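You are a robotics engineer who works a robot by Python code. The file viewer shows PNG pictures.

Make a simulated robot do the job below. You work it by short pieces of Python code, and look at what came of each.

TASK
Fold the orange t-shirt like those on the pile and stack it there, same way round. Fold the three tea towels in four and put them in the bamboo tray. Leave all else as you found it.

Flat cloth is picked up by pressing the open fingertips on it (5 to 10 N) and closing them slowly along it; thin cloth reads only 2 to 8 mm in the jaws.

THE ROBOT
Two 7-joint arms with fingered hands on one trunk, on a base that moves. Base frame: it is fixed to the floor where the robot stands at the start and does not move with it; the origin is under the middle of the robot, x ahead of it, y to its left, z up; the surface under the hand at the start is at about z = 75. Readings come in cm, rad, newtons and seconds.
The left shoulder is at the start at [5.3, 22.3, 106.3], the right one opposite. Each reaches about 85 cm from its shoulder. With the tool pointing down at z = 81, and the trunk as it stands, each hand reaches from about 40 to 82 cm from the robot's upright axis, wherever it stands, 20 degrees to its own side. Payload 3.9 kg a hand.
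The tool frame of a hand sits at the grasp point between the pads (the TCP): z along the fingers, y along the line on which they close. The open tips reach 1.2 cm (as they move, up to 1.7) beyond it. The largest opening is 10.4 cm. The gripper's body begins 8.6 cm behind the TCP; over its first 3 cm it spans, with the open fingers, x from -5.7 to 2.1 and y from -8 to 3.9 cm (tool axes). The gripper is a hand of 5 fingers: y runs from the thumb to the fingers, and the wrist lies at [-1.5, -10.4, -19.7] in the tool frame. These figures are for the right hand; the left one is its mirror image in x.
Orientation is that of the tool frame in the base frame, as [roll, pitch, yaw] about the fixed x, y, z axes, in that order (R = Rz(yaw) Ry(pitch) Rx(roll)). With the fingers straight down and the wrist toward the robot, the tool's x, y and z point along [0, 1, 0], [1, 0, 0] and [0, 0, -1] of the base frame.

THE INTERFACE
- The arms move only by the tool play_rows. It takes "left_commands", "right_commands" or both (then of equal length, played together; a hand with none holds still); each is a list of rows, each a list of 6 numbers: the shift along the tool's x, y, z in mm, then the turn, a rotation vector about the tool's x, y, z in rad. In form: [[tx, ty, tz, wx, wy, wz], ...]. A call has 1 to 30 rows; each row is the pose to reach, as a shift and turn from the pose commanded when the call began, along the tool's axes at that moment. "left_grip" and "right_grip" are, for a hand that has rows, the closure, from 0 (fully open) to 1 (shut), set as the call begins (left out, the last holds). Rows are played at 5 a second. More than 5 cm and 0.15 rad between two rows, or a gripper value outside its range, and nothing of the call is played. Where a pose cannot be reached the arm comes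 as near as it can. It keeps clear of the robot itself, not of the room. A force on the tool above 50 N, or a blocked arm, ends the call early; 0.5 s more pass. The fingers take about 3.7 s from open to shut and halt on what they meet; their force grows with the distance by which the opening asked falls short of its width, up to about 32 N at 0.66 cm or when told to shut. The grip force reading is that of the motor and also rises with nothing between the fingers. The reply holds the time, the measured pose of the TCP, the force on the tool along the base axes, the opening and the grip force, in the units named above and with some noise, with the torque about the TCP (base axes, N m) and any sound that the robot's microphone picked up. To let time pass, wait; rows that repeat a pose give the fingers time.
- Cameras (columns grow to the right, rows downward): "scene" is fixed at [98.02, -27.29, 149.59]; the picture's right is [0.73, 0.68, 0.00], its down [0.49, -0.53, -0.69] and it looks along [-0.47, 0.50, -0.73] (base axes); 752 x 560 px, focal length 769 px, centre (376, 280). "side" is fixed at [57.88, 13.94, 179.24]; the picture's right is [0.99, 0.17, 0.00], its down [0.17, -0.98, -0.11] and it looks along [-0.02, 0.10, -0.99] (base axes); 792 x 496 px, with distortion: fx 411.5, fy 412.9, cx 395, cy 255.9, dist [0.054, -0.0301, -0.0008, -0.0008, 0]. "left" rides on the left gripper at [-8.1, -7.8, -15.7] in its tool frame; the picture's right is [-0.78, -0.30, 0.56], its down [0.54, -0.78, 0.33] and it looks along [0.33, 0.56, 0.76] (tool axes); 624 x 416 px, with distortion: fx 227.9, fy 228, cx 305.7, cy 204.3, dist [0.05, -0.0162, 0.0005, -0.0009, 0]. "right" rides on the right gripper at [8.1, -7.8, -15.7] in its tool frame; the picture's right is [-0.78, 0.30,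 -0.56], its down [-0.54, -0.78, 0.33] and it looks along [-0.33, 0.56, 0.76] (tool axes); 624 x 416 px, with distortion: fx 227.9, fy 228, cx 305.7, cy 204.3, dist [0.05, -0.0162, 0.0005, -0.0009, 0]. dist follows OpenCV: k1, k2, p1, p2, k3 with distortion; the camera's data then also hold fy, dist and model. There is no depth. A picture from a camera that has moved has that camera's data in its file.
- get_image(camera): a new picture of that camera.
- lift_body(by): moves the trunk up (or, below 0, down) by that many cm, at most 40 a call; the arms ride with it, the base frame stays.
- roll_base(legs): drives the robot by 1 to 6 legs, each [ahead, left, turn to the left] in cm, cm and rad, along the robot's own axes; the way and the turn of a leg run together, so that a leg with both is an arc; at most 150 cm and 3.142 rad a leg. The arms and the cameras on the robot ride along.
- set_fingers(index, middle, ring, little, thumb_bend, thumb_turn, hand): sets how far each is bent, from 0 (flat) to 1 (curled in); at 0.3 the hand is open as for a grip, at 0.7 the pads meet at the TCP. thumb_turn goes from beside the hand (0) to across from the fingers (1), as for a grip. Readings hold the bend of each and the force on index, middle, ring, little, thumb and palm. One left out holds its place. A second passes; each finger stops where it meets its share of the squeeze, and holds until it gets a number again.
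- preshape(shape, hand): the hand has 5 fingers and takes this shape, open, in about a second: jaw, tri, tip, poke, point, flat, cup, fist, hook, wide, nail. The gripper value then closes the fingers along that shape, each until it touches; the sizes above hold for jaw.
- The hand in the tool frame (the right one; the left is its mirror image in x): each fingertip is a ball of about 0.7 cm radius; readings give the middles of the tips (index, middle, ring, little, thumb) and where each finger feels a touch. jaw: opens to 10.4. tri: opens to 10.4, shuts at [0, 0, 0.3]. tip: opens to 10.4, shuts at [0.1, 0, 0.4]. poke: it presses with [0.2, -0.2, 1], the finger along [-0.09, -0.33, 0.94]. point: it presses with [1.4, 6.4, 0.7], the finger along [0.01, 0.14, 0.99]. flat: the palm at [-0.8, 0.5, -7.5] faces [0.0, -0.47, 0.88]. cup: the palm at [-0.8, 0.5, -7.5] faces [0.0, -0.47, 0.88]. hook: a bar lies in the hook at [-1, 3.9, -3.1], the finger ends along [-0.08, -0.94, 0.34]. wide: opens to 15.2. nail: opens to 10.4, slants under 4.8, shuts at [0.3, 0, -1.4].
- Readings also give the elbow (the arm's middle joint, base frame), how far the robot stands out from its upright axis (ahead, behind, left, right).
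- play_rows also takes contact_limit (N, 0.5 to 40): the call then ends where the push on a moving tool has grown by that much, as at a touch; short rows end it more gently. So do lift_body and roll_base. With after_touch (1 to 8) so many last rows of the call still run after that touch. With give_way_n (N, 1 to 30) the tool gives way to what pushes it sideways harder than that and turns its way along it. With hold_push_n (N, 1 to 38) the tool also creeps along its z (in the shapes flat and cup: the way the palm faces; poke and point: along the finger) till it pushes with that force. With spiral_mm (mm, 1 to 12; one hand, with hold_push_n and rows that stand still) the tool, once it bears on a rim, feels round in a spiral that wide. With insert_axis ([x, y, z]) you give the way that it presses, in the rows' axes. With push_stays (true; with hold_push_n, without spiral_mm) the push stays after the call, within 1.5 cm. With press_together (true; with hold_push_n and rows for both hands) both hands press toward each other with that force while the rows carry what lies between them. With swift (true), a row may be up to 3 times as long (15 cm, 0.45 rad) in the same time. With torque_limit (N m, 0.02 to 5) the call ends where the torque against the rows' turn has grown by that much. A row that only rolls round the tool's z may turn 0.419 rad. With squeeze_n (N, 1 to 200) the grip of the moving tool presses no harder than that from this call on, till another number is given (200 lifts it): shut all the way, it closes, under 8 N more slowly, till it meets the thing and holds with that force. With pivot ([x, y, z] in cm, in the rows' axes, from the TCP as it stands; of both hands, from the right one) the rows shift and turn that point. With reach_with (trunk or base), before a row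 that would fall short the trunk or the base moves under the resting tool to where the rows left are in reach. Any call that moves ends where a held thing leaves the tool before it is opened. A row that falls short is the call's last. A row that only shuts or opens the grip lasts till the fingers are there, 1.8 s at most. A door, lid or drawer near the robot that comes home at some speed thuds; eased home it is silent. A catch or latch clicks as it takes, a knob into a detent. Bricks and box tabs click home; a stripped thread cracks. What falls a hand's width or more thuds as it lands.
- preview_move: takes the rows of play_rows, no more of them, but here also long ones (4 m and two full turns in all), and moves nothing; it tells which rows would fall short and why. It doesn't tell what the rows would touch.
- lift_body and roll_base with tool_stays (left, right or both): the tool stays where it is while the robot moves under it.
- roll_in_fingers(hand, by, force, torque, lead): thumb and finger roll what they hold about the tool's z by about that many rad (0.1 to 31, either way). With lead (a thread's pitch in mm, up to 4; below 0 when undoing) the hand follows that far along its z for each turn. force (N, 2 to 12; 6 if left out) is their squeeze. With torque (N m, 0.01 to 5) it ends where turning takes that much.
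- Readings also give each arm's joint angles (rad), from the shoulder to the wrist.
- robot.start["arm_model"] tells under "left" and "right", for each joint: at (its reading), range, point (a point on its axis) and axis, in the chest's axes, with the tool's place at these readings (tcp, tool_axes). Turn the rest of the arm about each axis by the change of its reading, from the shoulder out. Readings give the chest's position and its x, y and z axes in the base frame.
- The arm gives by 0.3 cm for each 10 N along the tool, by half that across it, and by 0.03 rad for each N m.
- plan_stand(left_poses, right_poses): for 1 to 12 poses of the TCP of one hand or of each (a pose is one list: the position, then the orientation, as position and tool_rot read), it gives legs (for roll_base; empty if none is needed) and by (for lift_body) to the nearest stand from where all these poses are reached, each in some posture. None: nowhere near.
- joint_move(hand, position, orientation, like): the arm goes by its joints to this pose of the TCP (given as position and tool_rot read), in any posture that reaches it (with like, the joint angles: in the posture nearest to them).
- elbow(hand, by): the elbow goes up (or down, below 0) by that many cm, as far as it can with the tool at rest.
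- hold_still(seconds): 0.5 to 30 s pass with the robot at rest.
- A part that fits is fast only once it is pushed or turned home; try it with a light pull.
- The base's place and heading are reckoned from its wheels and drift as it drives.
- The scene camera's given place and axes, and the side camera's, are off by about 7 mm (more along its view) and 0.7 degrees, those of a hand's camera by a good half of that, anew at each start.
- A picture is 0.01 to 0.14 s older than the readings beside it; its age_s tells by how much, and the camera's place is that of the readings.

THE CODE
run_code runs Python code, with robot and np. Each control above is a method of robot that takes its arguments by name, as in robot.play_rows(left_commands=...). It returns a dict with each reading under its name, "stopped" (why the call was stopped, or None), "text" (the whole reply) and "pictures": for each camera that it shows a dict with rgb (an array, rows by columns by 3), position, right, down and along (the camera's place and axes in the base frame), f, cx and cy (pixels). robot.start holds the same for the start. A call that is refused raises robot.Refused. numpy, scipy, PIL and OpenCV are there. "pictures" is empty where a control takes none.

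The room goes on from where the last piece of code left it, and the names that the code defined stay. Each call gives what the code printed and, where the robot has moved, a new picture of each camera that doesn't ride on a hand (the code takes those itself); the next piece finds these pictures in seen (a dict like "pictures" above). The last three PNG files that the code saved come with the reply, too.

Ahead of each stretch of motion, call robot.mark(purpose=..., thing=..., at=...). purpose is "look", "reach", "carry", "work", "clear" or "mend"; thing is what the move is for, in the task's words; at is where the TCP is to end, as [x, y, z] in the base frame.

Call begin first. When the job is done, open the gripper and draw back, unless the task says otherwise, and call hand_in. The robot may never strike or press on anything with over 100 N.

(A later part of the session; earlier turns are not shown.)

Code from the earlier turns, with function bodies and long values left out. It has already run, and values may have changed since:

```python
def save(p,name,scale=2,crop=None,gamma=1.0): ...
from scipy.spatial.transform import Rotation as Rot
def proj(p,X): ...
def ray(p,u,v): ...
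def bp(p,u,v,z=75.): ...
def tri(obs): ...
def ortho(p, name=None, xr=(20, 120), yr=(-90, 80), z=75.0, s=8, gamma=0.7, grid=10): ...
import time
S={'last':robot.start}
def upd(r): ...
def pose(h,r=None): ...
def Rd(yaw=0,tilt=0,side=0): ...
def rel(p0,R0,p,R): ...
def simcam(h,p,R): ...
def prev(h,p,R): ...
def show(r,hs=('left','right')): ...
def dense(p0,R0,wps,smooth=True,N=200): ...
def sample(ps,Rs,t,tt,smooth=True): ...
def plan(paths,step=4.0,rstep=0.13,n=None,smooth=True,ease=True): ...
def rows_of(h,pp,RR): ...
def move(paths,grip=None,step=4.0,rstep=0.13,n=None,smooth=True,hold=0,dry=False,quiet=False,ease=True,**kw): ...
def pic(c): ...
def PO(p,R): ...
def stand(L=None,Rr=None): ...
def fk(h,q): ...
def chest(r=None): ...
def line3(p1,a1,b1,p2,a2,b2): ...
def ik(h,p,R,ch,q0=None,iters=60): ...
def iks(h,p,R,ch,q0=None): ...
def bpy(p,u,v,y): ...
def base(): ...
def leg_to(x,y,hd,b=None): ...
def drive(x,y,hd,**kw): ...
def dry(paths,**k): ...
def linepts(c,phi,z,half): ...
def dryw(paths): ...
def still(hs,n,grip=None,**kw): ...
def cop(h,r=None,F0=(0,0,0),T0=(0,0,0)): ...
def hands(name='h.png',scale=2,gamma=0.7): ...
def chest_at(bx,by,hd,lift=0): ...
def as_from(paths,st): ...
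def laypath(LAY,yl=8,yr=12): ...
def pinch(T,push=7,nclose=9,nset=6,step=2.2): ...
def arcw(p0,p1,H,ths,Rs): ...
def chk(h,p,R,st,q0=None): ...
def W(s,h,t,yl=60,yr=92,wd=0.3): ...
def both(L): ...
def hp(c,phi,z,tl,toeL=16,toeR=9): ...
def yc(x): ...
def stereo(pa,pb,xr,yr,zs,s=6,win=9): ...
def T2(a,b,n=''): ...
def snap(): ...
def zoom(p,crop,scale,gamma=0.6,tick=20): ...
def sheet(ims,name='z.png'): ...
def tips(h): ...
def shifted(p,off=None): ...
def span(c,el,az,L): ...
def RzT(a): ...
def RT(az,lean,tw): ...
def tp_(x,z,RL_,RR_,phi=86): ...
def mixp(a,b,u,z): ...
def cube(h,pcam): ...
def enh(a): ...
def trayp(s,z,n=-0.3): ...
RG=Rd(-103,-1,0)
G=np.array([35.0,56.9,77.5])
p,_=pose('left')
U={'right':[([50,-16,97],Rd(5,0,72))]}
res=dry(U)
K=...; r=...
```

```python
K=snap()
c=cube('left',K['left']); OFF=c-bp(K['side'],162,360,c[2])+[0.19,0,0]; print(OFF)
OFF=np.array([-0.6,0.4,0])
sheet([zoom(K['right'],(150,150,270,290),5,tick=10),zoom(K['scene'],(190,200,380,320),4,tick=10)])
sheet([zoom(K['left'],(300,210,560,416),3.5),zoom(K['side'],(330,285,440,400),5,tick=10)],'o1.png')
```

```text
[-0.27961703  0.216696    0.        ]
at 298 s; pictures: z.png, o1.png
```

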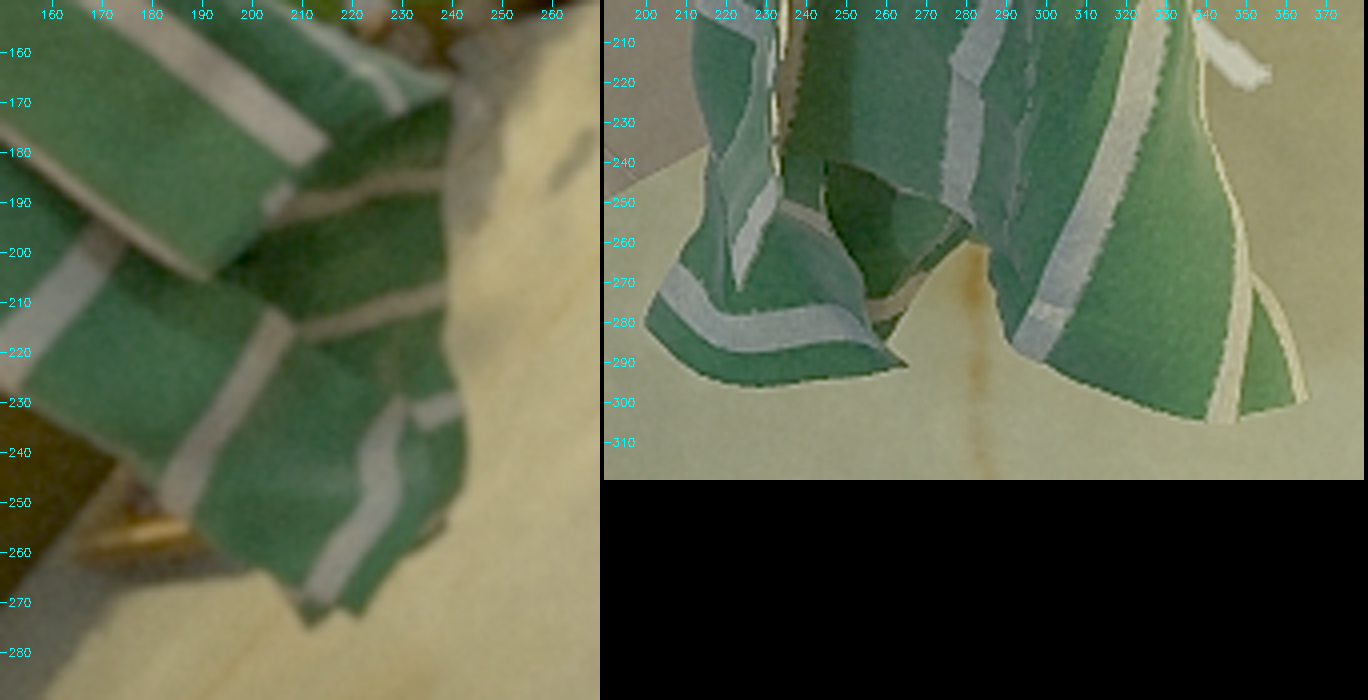

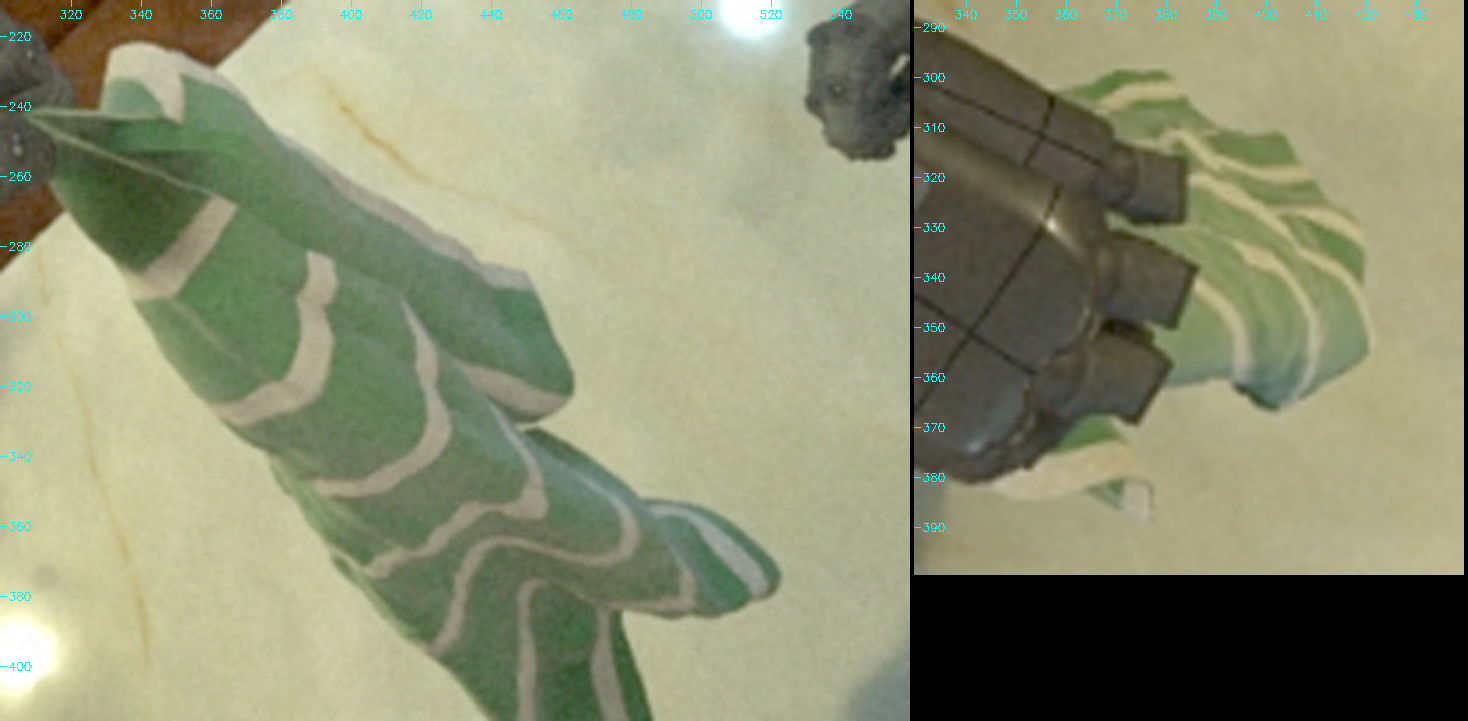

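```python
sc=shifted(K['scene'],np.array([-0.3,0.5,0]))
T2((K['right'],229,229),(sc,256,283),'stripe end')
T2((K['right'],206,213),(sc,246,256),'prev stripe end')
T2((K['right'],240,238),(sc,265.5,291),'D?')
T2((K['right'],221,272),(sc,200,281),'flute bottom')
T2((K['right'],211,270),(sc,206,268),'flute stripe')
T2((K['right'],191,205),(sc,233,244),'B?')
T2((K['right'],214,178),(sc,223,272),'B2?')
def epi(pa,uva,pb,zs):
    return [(z,bp(pa,*uva,z).round(1).tolist(),proj(pb,bp(pa,*uva,z)).round(0).tolist(),proj(K['left'],bp(pa,*uva,z)).round(0).tolist()) for z in zs]
for e in epi(sc,(265.5,291),K['right'],[88,90,92,94]): print(e)
```

```text
stripe end [53.7  3.4 94.2] [array([ 0.6, -0. ]), array([-0.1, -0.8])]
prev stripe end [53.6  2.9 98.5] [array([ 2. , -0.1]), array([-0.4, -2.6])]
D? [53.6  4.4 91.6] [array([-1.9,  0.1]), array([0., 3.])]
flute bottom [47.8  0.8 92.8] [array([ 3.3, -0.5]), array([-0.4, -4. ])]
flute stripe [47.5  1.9 93.6] [array([ 3.2, -0.5]), array([-0.5, -3.9])]
B? [ 53.1   2.  100.8] [array([ 4.3, -0.1]), array([-1. , -5.2])]
B2? [ 56.3  -1.6 101.7] [array([2.5, 0. ]), array([-0.4, -3.2])]
(88, [50.5, 6.7, 88.0], [237.0, 265.0], [479.0, 389.0])
(90, [52.0, 5.6, 90.0], [237.0, 251.0], [470.0, 371.0])
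(92, [53.6, 4.5, 92.0], [236.0, 237.0], [461.0, 353.0])
(94, [55.1, 3.4, 94.0], [236.0, 222.0], [452.0, 335.0])
at 298 s; pictures: none, as the robot has not moved
```

```python
ok=False
for yw,pp in [(-122,[47,5,128]),(-115,[46,5,127]),(-105,[46,5,127])]:
    U={'left':[(pp,Rd(yw,22))],'right':[([53,-14,94],Rd(22,0,75))]}
    res=dry(U,rstep=0.09); print(yw,res[:250])
    if 'every' in res: ok=True;break
if ok:
    r=move(U,rstep=0.09)
    time.sleep(2)
    K=snap()
    sheet([zoom(K['right'],(40,100,330,340),3),zoom(K['scene'],(90,0,330,330),2.2)])
```

```text
-122 [23] every row is in reach
t 302.5 stopped: None
  left [47.05, 4.93, 128.06] [2.758, 0.002, -0.557] F [1.4, -0.9, -1.0] open 0.0 gf 31.9 ff [0.0, 0.0, 0.1, 0.0, 0.0, 0.1]
  right [53.06, -14.0, 93.98] [-3.141, -1.309, 1.951] F [0.1, -0.1, 0.0] open 5.17 gf 0.1 ff [0.0, 0.0, 0.1, 0.0, 0.1, 0.0]
at 305 s; pictures: scene, side, z.png
```

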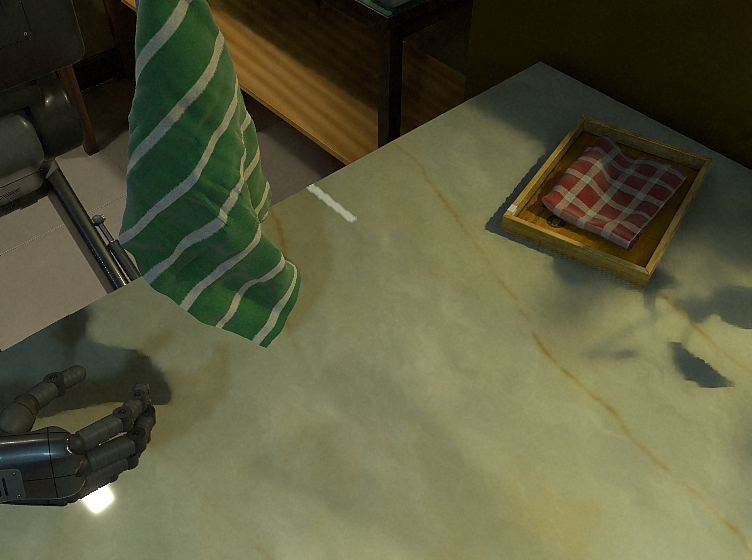

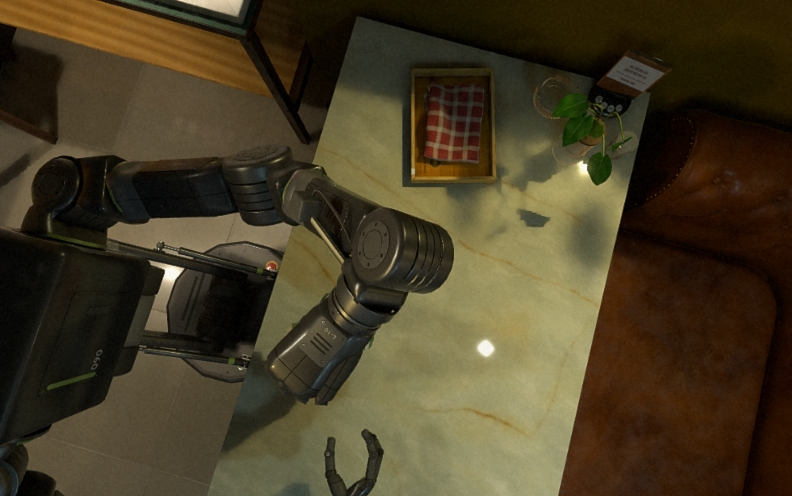

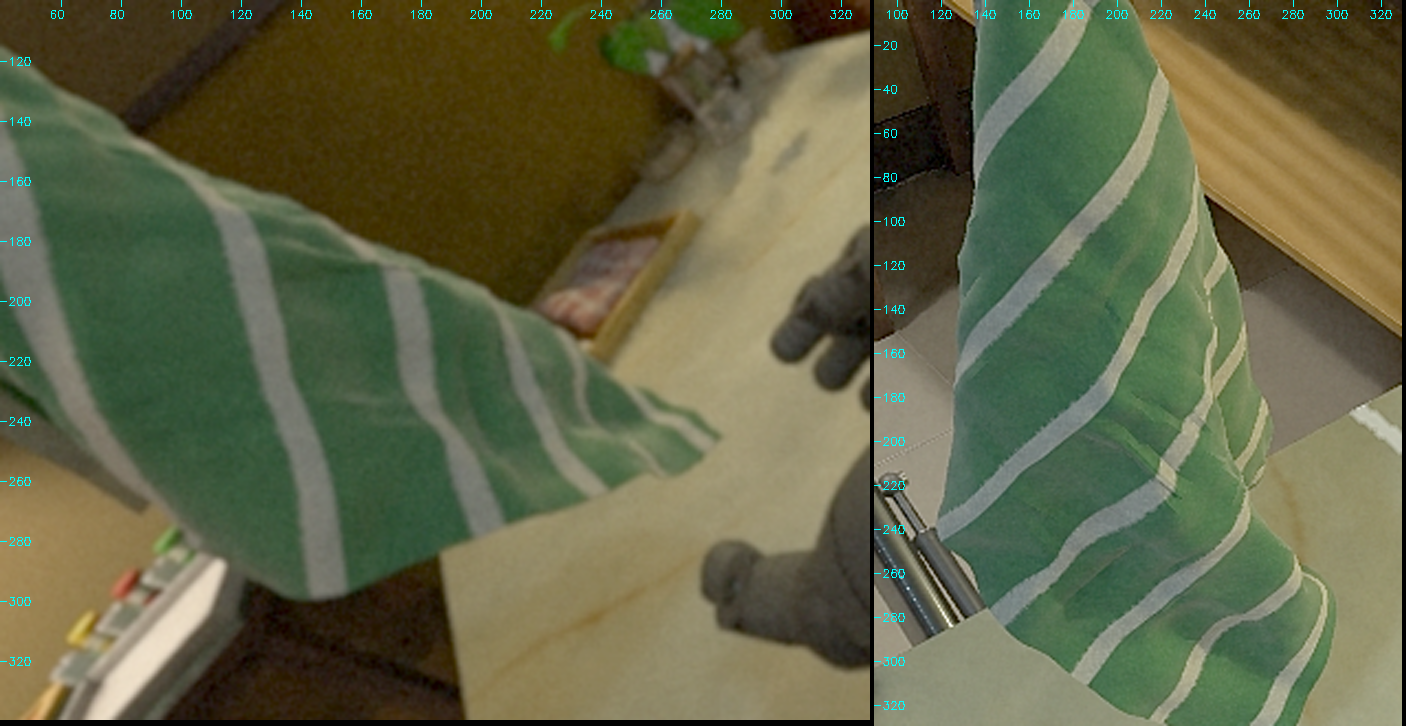

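```python
K=snap(); sc=shifted(K['scene'],np.array([-0.3,0.5,0]))
sheet([zoom(K['right'],(190,195,300,290),6,tick=10),zoom(K['scene'],(170,230,310,355),5,tick=10)])
Cc=T2((K['right'],280,246),(sc,267,347),'C')
for a,b in [((262,259),(218,326)),((238,264),(182,306)),((201,276),(146,280)),((147,300),(122,240))]: T2((K['right'],*a),(sc,*b))
```

```text
C [53.5  3.6 84. ] [array([ 1.5, -0.1]), array([-0.3, -2.3])]
 [50.2  0.2 87.7] [array([ 1. , -0.1]), array([-0.3, -1.2])]
 [48.2 -2.2 91.5] [array([ 2. , -0.3]), array([-0.7, -2.3])]
 [45.7 -3.9 95. ] [array([ 4.1, -0.9]), array([-1.8, -3.6])]
 [41.7 -3.4 97.6] [array([ 6.2, -1.9]), array([-3. , -4.1])]
at 305 s; pictures: z.png
```

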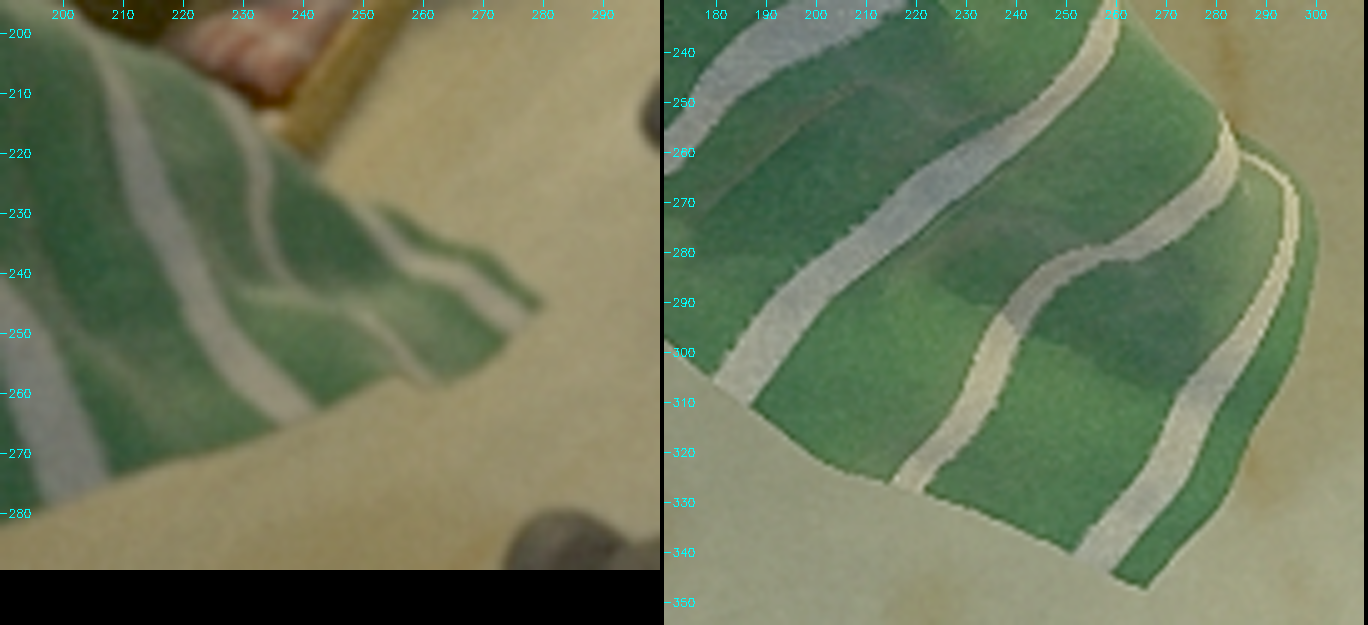

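```python
def Ryz(y,z):
    z=np.array(z,float); z/=np.linalg.norm(z); y=np.array(y,float); y-=z*(y@z); y/=np.linalg.norm(y)
    return Rot.from_matrix(np.stack([np.cross(y,z),y,z],1))
RG=Ryz([0.92,-0.28,0.26],[0.2,0.95,0.22]); zt=RG.apply([0,0,1])
G=np.array([52.3,3.9,96.1])
res=dry(as_from({'right':[(G-zt*8,RG),(G,RG)]},(*base()[0],np.degrees(base()[1]),10))); print(res, G-zt*8+RG.apply([-1.5,-10.4,-19.7]))
if 'every' in res:
    robot.mark(purpose='reach',thing='green tea towel',at=[float(v) for v in G])
    r=upd(robot.lift_body(by=10)); show(r)
    r=move({'right':[(G-zt*8,RG)]},grip={'right':0.52})
    time.sleep(1.5)
    K=snap(); print(proj(K['right'],Cc+[0,0,10]),proj(sc,Cc+[0,0,10]))
    sheet([zoom(K['right'],(190,150,370,330),3.6,tick=20),zoom(K['scene'],(130,160,320,350),3.5,tick=20)])
```

```text
[10] every row is in reach [ 37.54171864 -19.63223907  85.79821105]
t 306.5 stopped: None
  left [47.09, 5.0, 137.99] [2.758, 0.002, -0.556] F [1.3, -0.8, -1.0] open 0.0 gf 32.3 ff [0.1, 0.0, 0.1, 0.0, 0.0, 0.1]
  right [53.11, -13.93, 103.85] [-3.135, -1.309, 1.945] F [-0.2, 0.1, 0.0] open 5.17 gf 0.1 ff [0.0, 0.0, 0.0, 0.1, 0.1, 0.0]
t 309.2 stopped: None
  right [50.68, -3.78, 94.48] [0.875, -1.215, -2.686] F [0.4, -0.1, 0.4] open 5.09 gf 0.1 ff [0.0, 0.0, 0.0, 0.0, 0.0, 0.0]
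[284.47559325 264.4323286 ] [256.2622248  281.59032752]
at 309 s; pictures: scene, side, z.png
```

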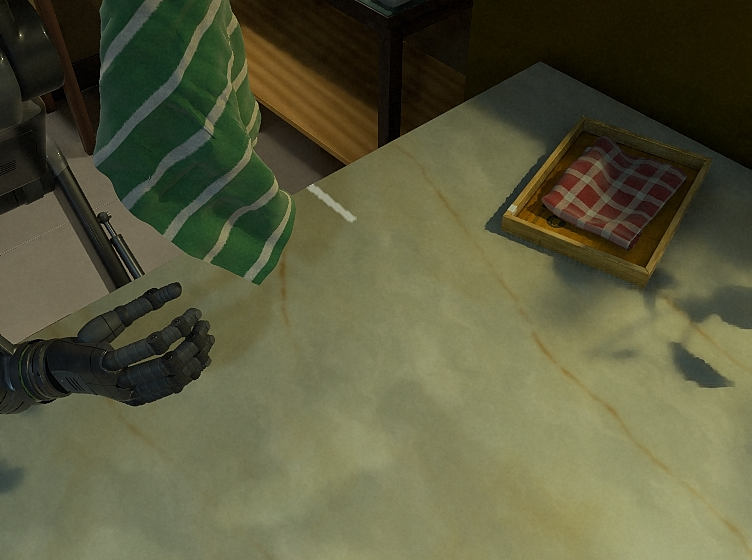

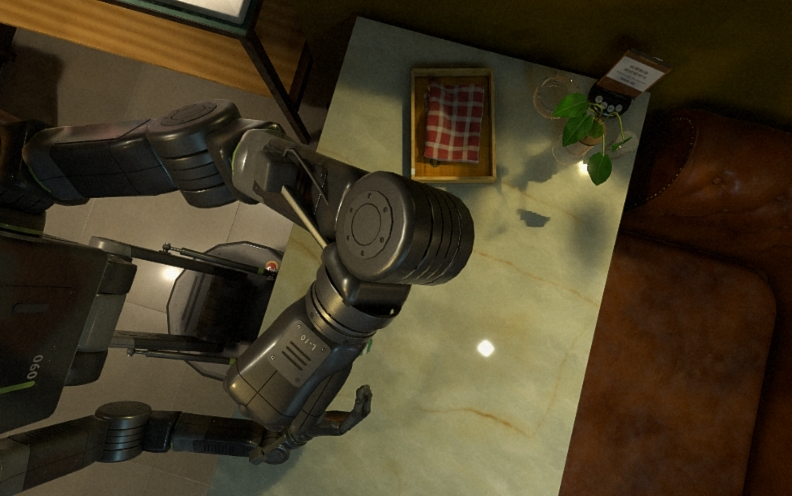

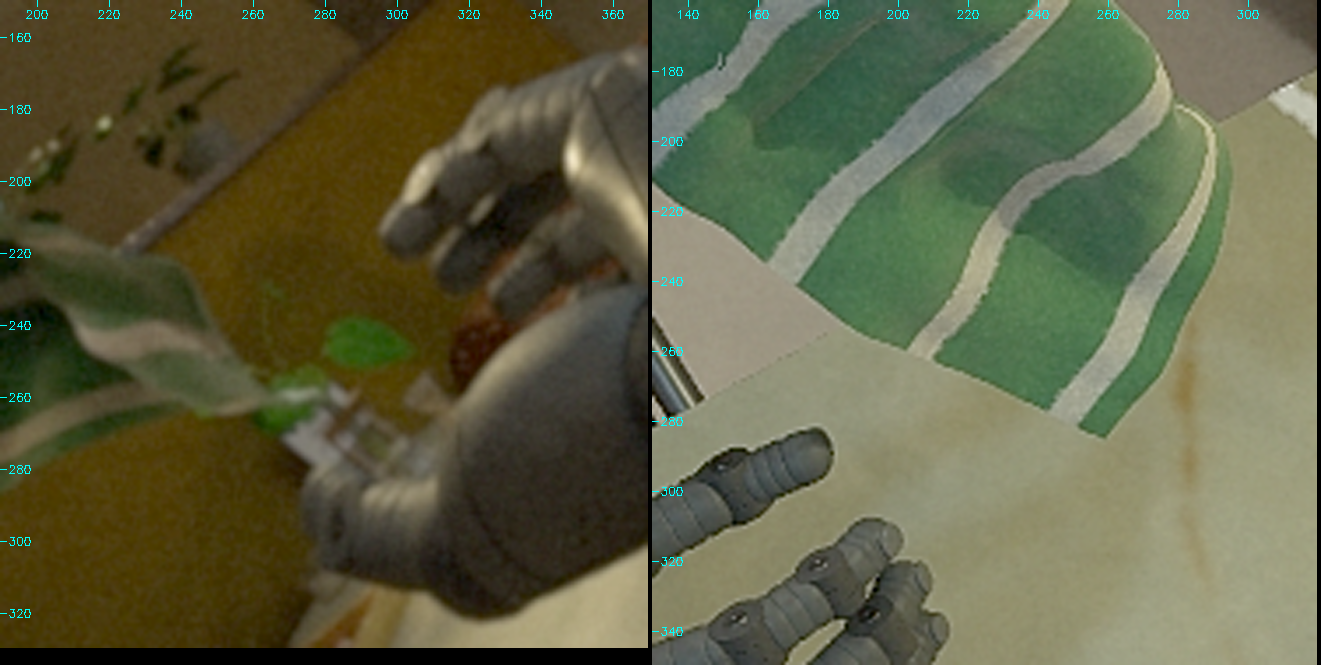

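```python
tp=tips('right')
def perp_off(p,uv,X):
    d=ray(p,*uv); v=X-p['position']; return v-d*(v@d)
o=[perp_off(K['scene'],(174,289.5),tp[4]),perp_off(K['scene'],(194,314),tp[0])]; print(o)
SOFF=np.mean(o,0); sc=shifted(K['scene'],SOFF)
Cc=T2((K['right'],281,259),(sc,259,284.5),'C')
c1=T2((K['right'],221,249),(sc,207,261),'CB stripe')
p,R=pose('right'); print('in tool',R.inv().apply(Cc-G),R.inv().apply(c1-G))
```

```text
[array([-0.3111936 ,  0.17646278,  0.35326654]), array([-0.44251444,  0.08388586,  0.39688047])]
C [53.8  3.3 94.6] [array([ 2.2, -0.4]), array([-0.3, -2.5])]
CB stripe [49.5  0.4 98.7] [array([17.8, -1.5]), array([ -5.2, -14.7])]
in tool [-1.81343666  1.10841127 -0.63582225] [ 3.82580223 -1.03175138 -3.29342769]
at 309 s; pictures: none, as the robot has not moved
```

```python
G2=G+RG.apply([0.2,0.6,0.9])
r=move({'right':[(G2,RG)]},step=2,quiet=True)
r=still(['right'],11,grip=1); print(r['right_fingertips'])
K=snap()
sheet([zoom(K['right'],(190,150,370,330),3),zoom(K['scene'],(170,160,330,330),3.3)])
```

```text
t 316.5 stopped: None
  right [52.91, 4.49, 96.58] [0.878, -1.216, -2.69] F [0.6, 0.2, 0.4] open 0.0 gf 32.0 ff [0.0, 0.1, 0.0, 0.0, 0.1, 0.0]
[[0.7, 0.63, 0.48], [-1.05, -0.13, 0.36], [-2.89, 0.02, 0.08], [-4.23, 0.08, -1.23], [0.15, -0.29, 0.31]]
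at 317 s; pictures: scene, side, z.png
```

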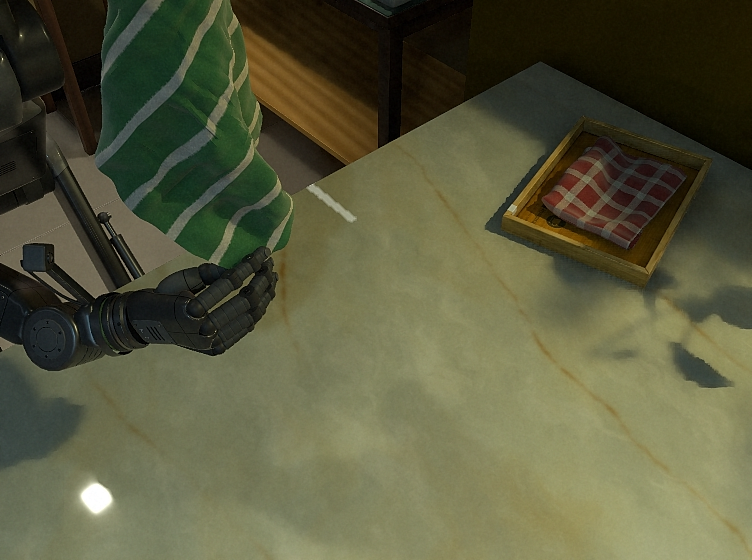

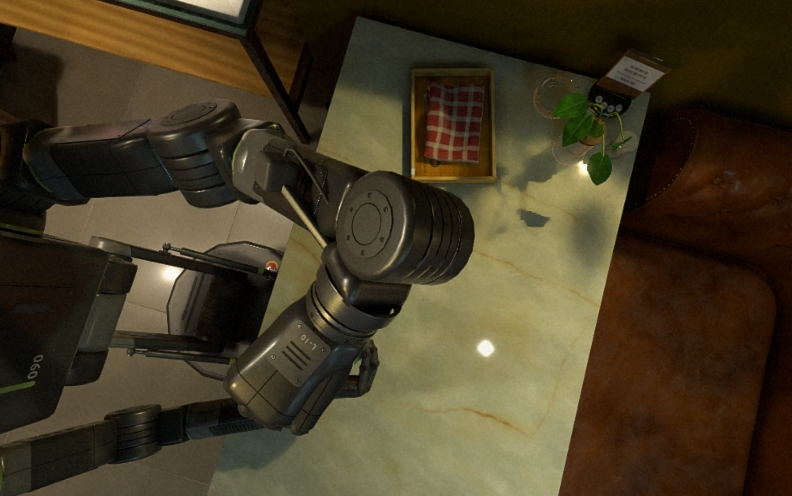

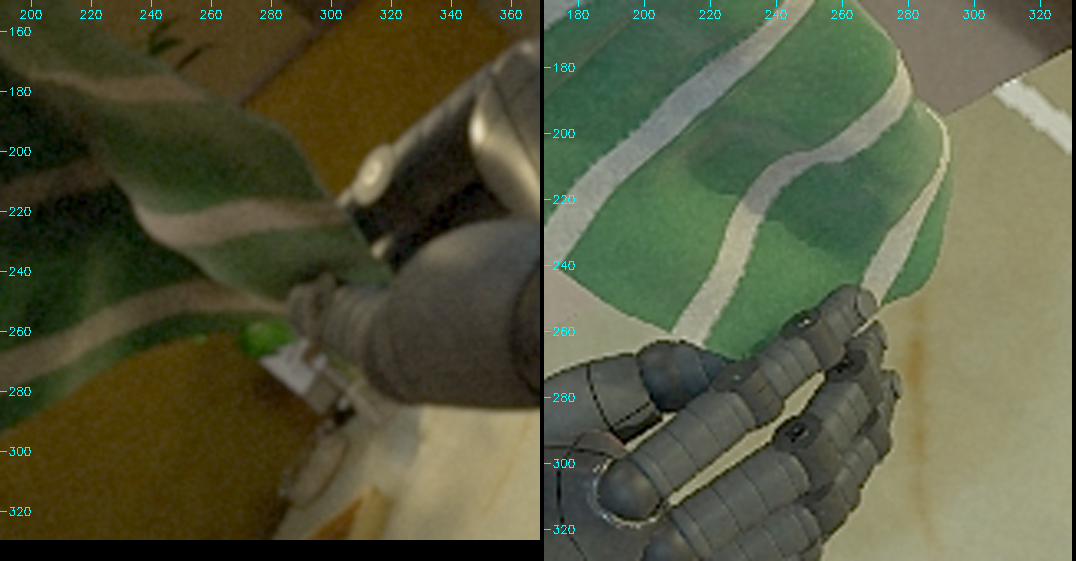

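```python
U={'left':[],'right':[]}
for c,el,az,L,RL_,RR_ in [((50,4,117),50,105,39,Rd(-95,18),Rd(-12,10,75)),((51,4,117),5,90,38,Rd(-55,10,-10),Rd(-5,15,35)),((52,5,117),-50,90,38,Rd(-15,3,-45),Rd(0,25,-12))]:
    l,rr=span(c,el,az,L); U['left'].append((l,RL_)); U['right'].append((rr,RR_))
res=dry(U,step=3.5); print(res)
if 'every' in res:
    robot.mark(purpose='work',thing='green tea towel',at=[float(v) for v in U['right'][-1][0]])
    r=move(U,step=3.5)
    if r['right_finger_force']>20:
        r=move({'left':[([51,24,101],Rd(-5,0,-72))]},grip={'left':0.5},n=9)
    time.sleep(2)
    K=snap(); save(np.hstack([K['left']['rgb'],K['right']['rgb']]),'h.png',1.25,gamma=0.6)
```

```text
[19] right hand would fall short: row 10, 11, 12, 13, 14, 15, 16, 17, 18, 19 (row 10: joint 3, 5 at its end (1 is at the shoulder); short by 1.5 cm and 0.07 rad; another posture of the arm reaches the last pose; with reach_with the robot looks for a place from which the rows are in reach)
at 317 s; pictures: scene, side
```

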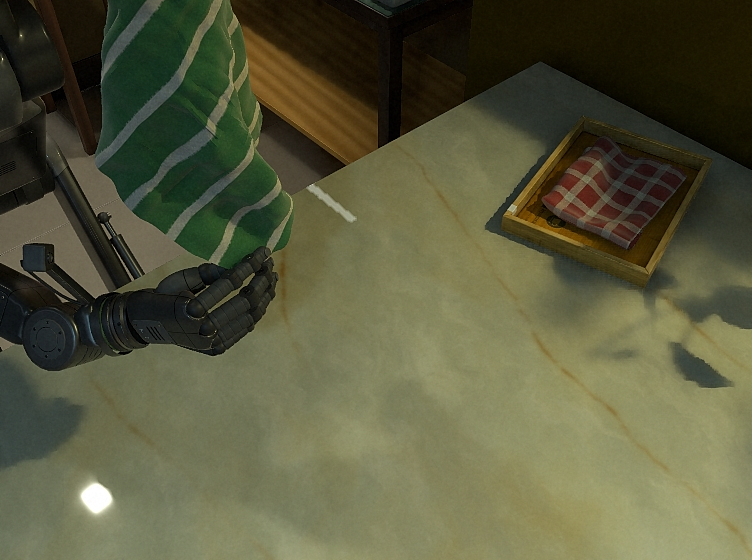

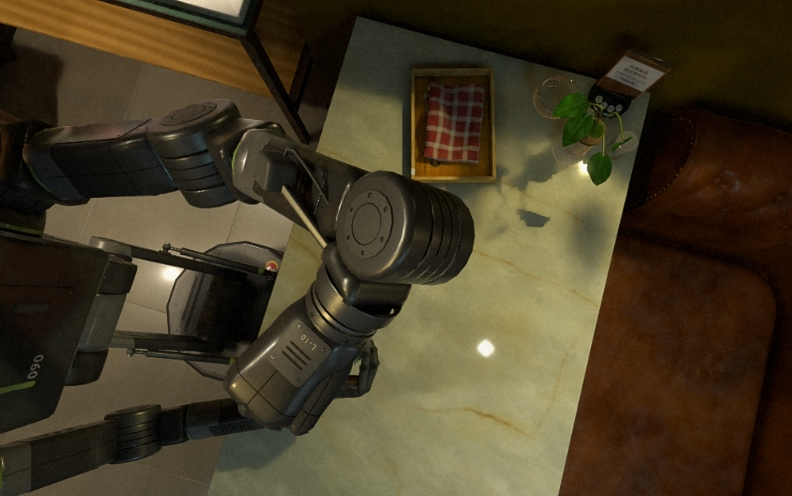

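```python
print(S['last']['right_joint angles'],S['last']['right_elbow'])
def swing(Rs):
    U={'left':[],'right':[]}
    for (c,el,az,L,RL_),RR_ in zip([((50,4,117),50,105,39,Rd(-95,18)),((51,4,117),5,90,38,Rd(-55,10,-10)),((52,5,117),-50,90,38,Rd(-15,3,-45))],Rs):
        l,rr=span(c,el,az,L); U['left'].append((l,RL_)); U['right'].append((rr,RR_))
    return U
for Rs in [(Rd(10,0,80),Rd(15,0,40),Rd(5,20,-5)),(Rd(-25,25,75),Rd(-20,40,40),Rd(0,40,-10)),(Rd(25,0,85),Rd(25,10,45),Rd(10,25,0)),(Rd(-12,0,60),Rd(-10,0,25),Rd(0,15,0)),(Rd(-40,10,70),Rd(-35,20,35),Rd(-15,30,0))]:
    print(dry(swing(Rs),step=3.5)[:160])
```

```text
[0.312, -0.07, -0.389, 1.143, 2.496, -0.611, -0.908] [11.0, -20.0, 93.6]
[21] every row is in reach
[20] right hand would fall short: row 12, 13, 14, 15, 16, 17, 18, 19, 20 (row 12: joint 3, 5 at its end (1 is at the shoulder); short by 2.2 cm and 0.105 rad; a
[23] every row is in reach
[22] right hand would fall short: row 11, 12, 13, 14, 15, 16, 17, 18, 19, 20, 21, 22 (row 11: joint 3, 5 at its end (1 is at the shoulder); short by 3.3 cm and 
[22] right hand would fall short: row 9, 10, 11, 12, 13, 14, 15, 16, 17, 18, 19, 20, 21, 22 (row 9: joint 5 at its end (1 is at the shoulder); short by 0.9 cm a
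at 317 s; pictures: scene, side
```

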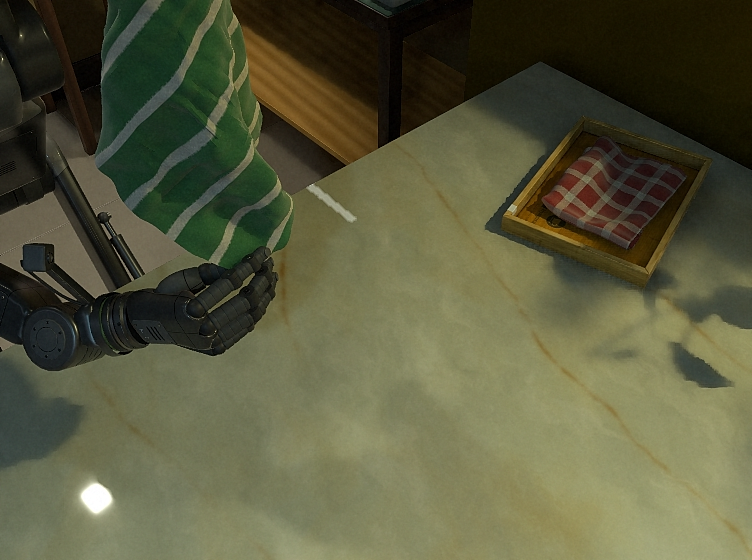

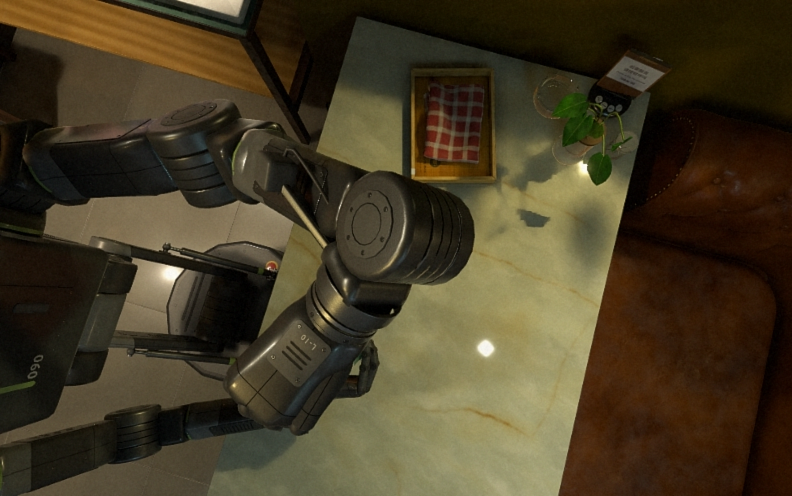

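```python
U=swing((Rd(18,0,82),Rd(18,3,42),Rd(5,22,-8)))
res=dry(U,step=3.5); print(res)
if 'every' not in res:
    U=swing((Rd(10,0,80),Rd(15,0,40),Rd(5,20,-5))); res=dry(U,step=3.5); print(res)
if 'every' in res:
    robot.mark(purpose='work',thing='green tea towel',at=[float(v) for v in U['right'][-1][0]])
    r=move(U,step=3.5); print(r['right_joint angles'])
    if r['right_finger_force']>20 and not r['stopped']:
        r=move({'left':[([51,25,101],Rd(-5,0,-72))]},grip={'left':0.5},n=9)
    time.sleep(2)
    K=snap(); save(np.hstack([K['left']['rgb'],K['right']['rgb']]),'h.png',1.25,gamma=0.6)
```

```text
[23] every row is in reach
t 322.2 stopped: None
  left [52.01, 17.16, 102.5] [3.068, 0.782, 1.252] F [2.0, -1.1, -1.3] open 0.0 gf 32.0 ff [0.0, 0.0, 0.0, 0.0, 0.0, 0.0]
  right [52.13, -7.07, 131.59] [2.752, 0.131, 1.612] F [-0.1, -0.4, -0.3] open 0.0 gf 32.2 ff [0.0, 0.0, 0.0, 0.0, 0.0, 0.0]
[2.025, 0.4, -1.419, 1.719, 1.033, -1.515, 1.103]
t 325.4 stopped: None
  left [51.02, 24.87, 100.91] [3.142, 1.258, 1.487] F [2.5, -0.8, -2.0] open 5.19 gf 0.0 ff [0.0, 0.1, 0.0, 0.1, 0.1, 0.1]
at 328 s; pictures: scene, side, h.png
```

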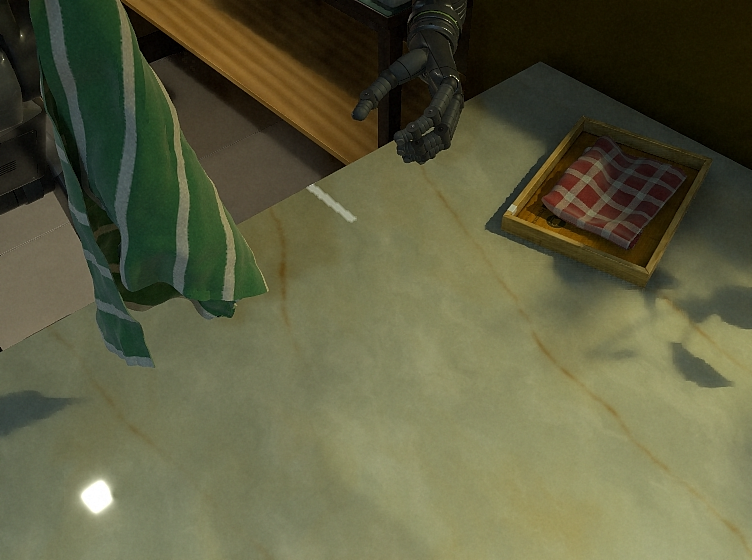

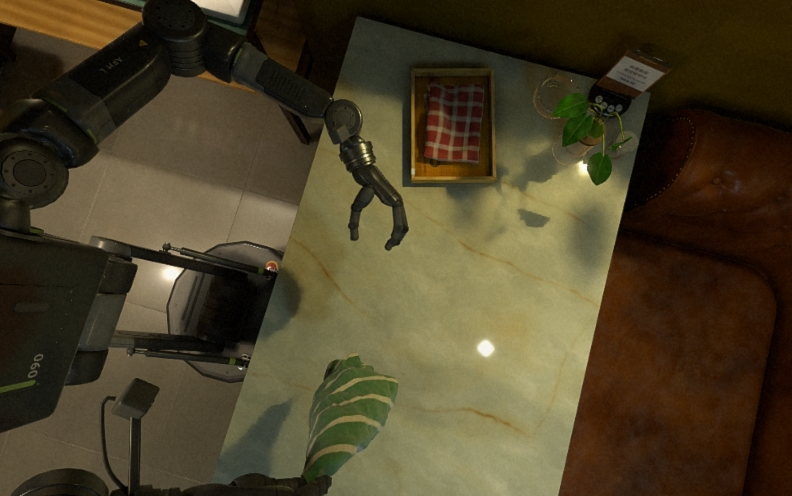

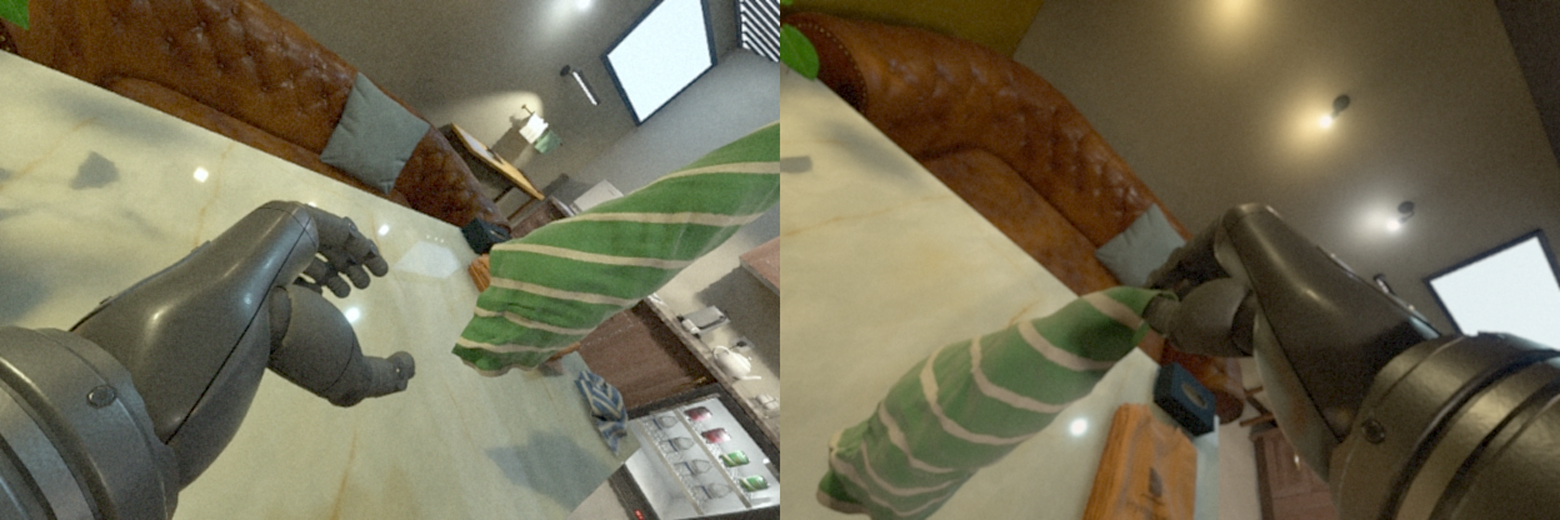

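```python
K=snap(); sc=shifted(K['scene'],SOFF)
sheet([zoom(K['left'],(350,220,490,320),5,tick=10),zoom(K['scene'],(60,220,200,380),4,tick=10)])
for z in [90,93,96,99]:
    X=bp(sc,154,366,z); X2=bp(sc,108,346,z); print(z,X.round(1),proj(K['left'],X).round(0),'|',X2.round(1),proj(K['left'],X2).round(0))
```

```text
90 [51.1 -8.5 90. ] [395. 267.] | [ 45.8 -10.1  90. ] [415. 292.]
93 [53.5 -9.5 93. ] [402. 250.] | [ 48.4 -11.   93. ] [421. 273.]
96 [ 55.8 -10.4  96. ] [410. 232.] | [ 50.9 -11.9  96. ] [427. 253.]
99 [ 58.1 -11.3  99. ] [417. 215.] | [ 53.5 -12.7  99. ] [434. 234.]
at 330 s; pictures: z.png
```

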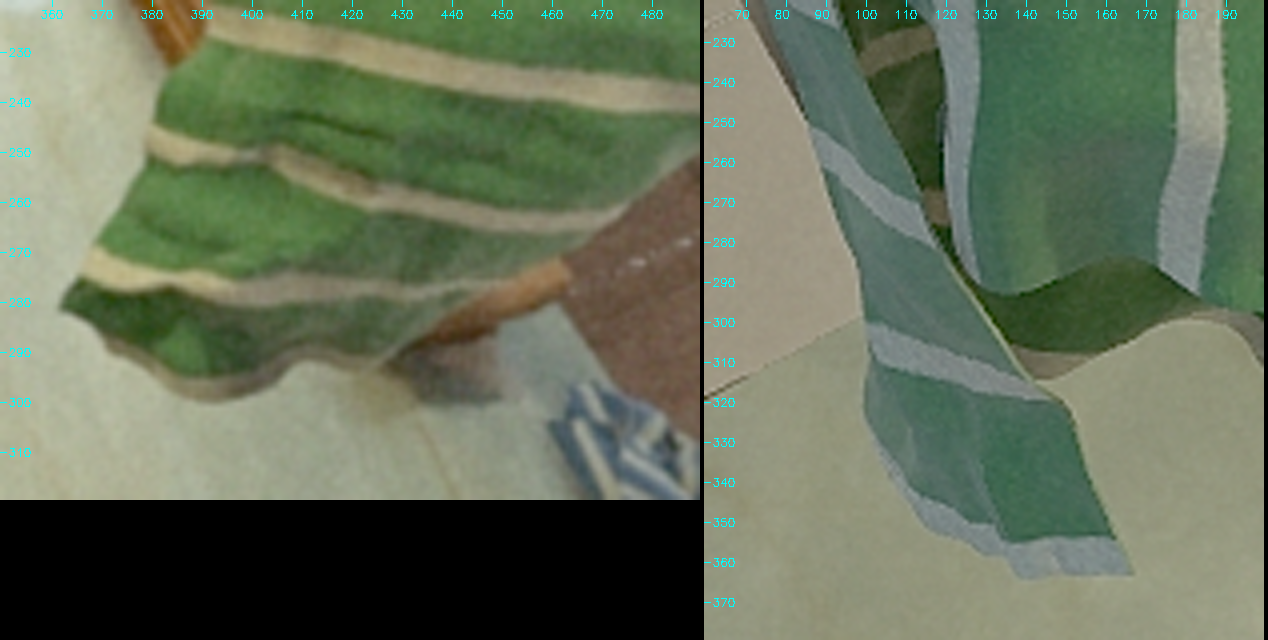

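```python
K=snap(); sc=shifted(K['scene'],SOFF); sdc=shifted(K['side'],np.array([-0.3,0.2,0]))
sheet([zoom(K['left'],(350,180,440,310),4.5,tick=10),zoom(K['scene'],(170,250,290,335),5,tick=10),zoom(K['side'],(310,345,405,410),5,tick=10)])
for z in [84,86,88,90]:
    X=bp(K['left'],361.5,281,z); print(z,X.round(1),proj(sc,X).round(0),proj(sdc,X).round(0))
```

```text
84 [51.5 -4.1 84. ] [202. 377.] [354. 376.]
86 [51.  -1.3 86. ] [217. 348.] [354. 364.]
88 [50.5  1.5 88. ] [233. 318.] [353. 352.]
90 [50.   4.4 90. ] [248. 288.] [352. 339.]
at 330 s; pictures: z.png
```

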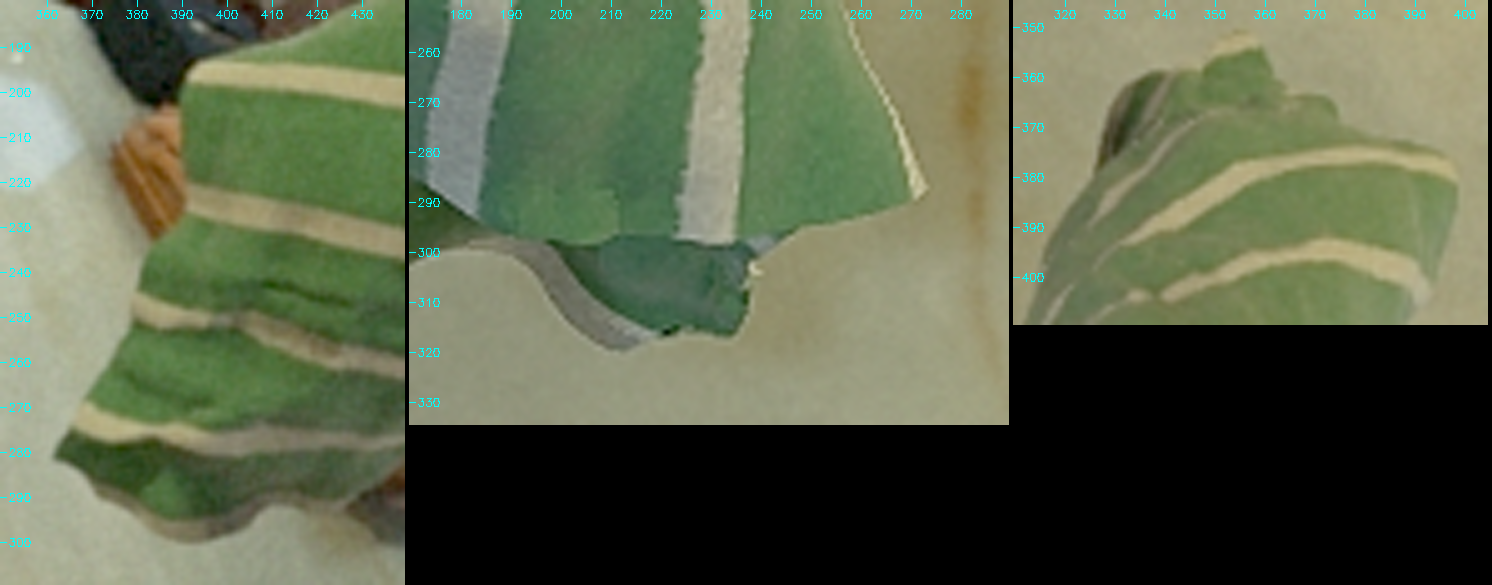

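```python
import inspect
K={c:pic(c) for c in ['scene','side','left','right']}
from PIL import Image
Image.fromarray(K['scene']['rgb']).resize((1504,1120),Image.LANCZOS).save('a.png')
Image.fromarray(K['left']['rgb']).resize((1248,832),Image.LANCZOS).save('b.png')
Image.fromarray(K['side']['rgb']).resize((1584,992),Image.LANCZOS).save('c.png')
print(pose('left'),pose('right'),base())
```

```text
(array([ 51.02,  24.87, 100.91]), Rotation.from_matrix(array([[ 2.57556789e-02,  9.96458619e-01, -8.00428958e-02],
                            [ 3.06640729e-01, -8.40845078e-02, -9.48104034e-01],
                            [-9.51476804e-01, -1.25348828e-04, -3.07720451e-01]]))) (array([ 52.12,  -7.1 , 131.59]), Rotation.from_matrix(array([[-0.04083907,  0.92223504,  0.38446678],
                            [ 0.99059028,  0.08767627, -0.10508929],
                            [-0.13062564,  0.37655731, -0.91713769]]))) (array([ 0.12, -0.09]), -0.093)
at 330 s; pictures: a.png, b.png, c.png
```

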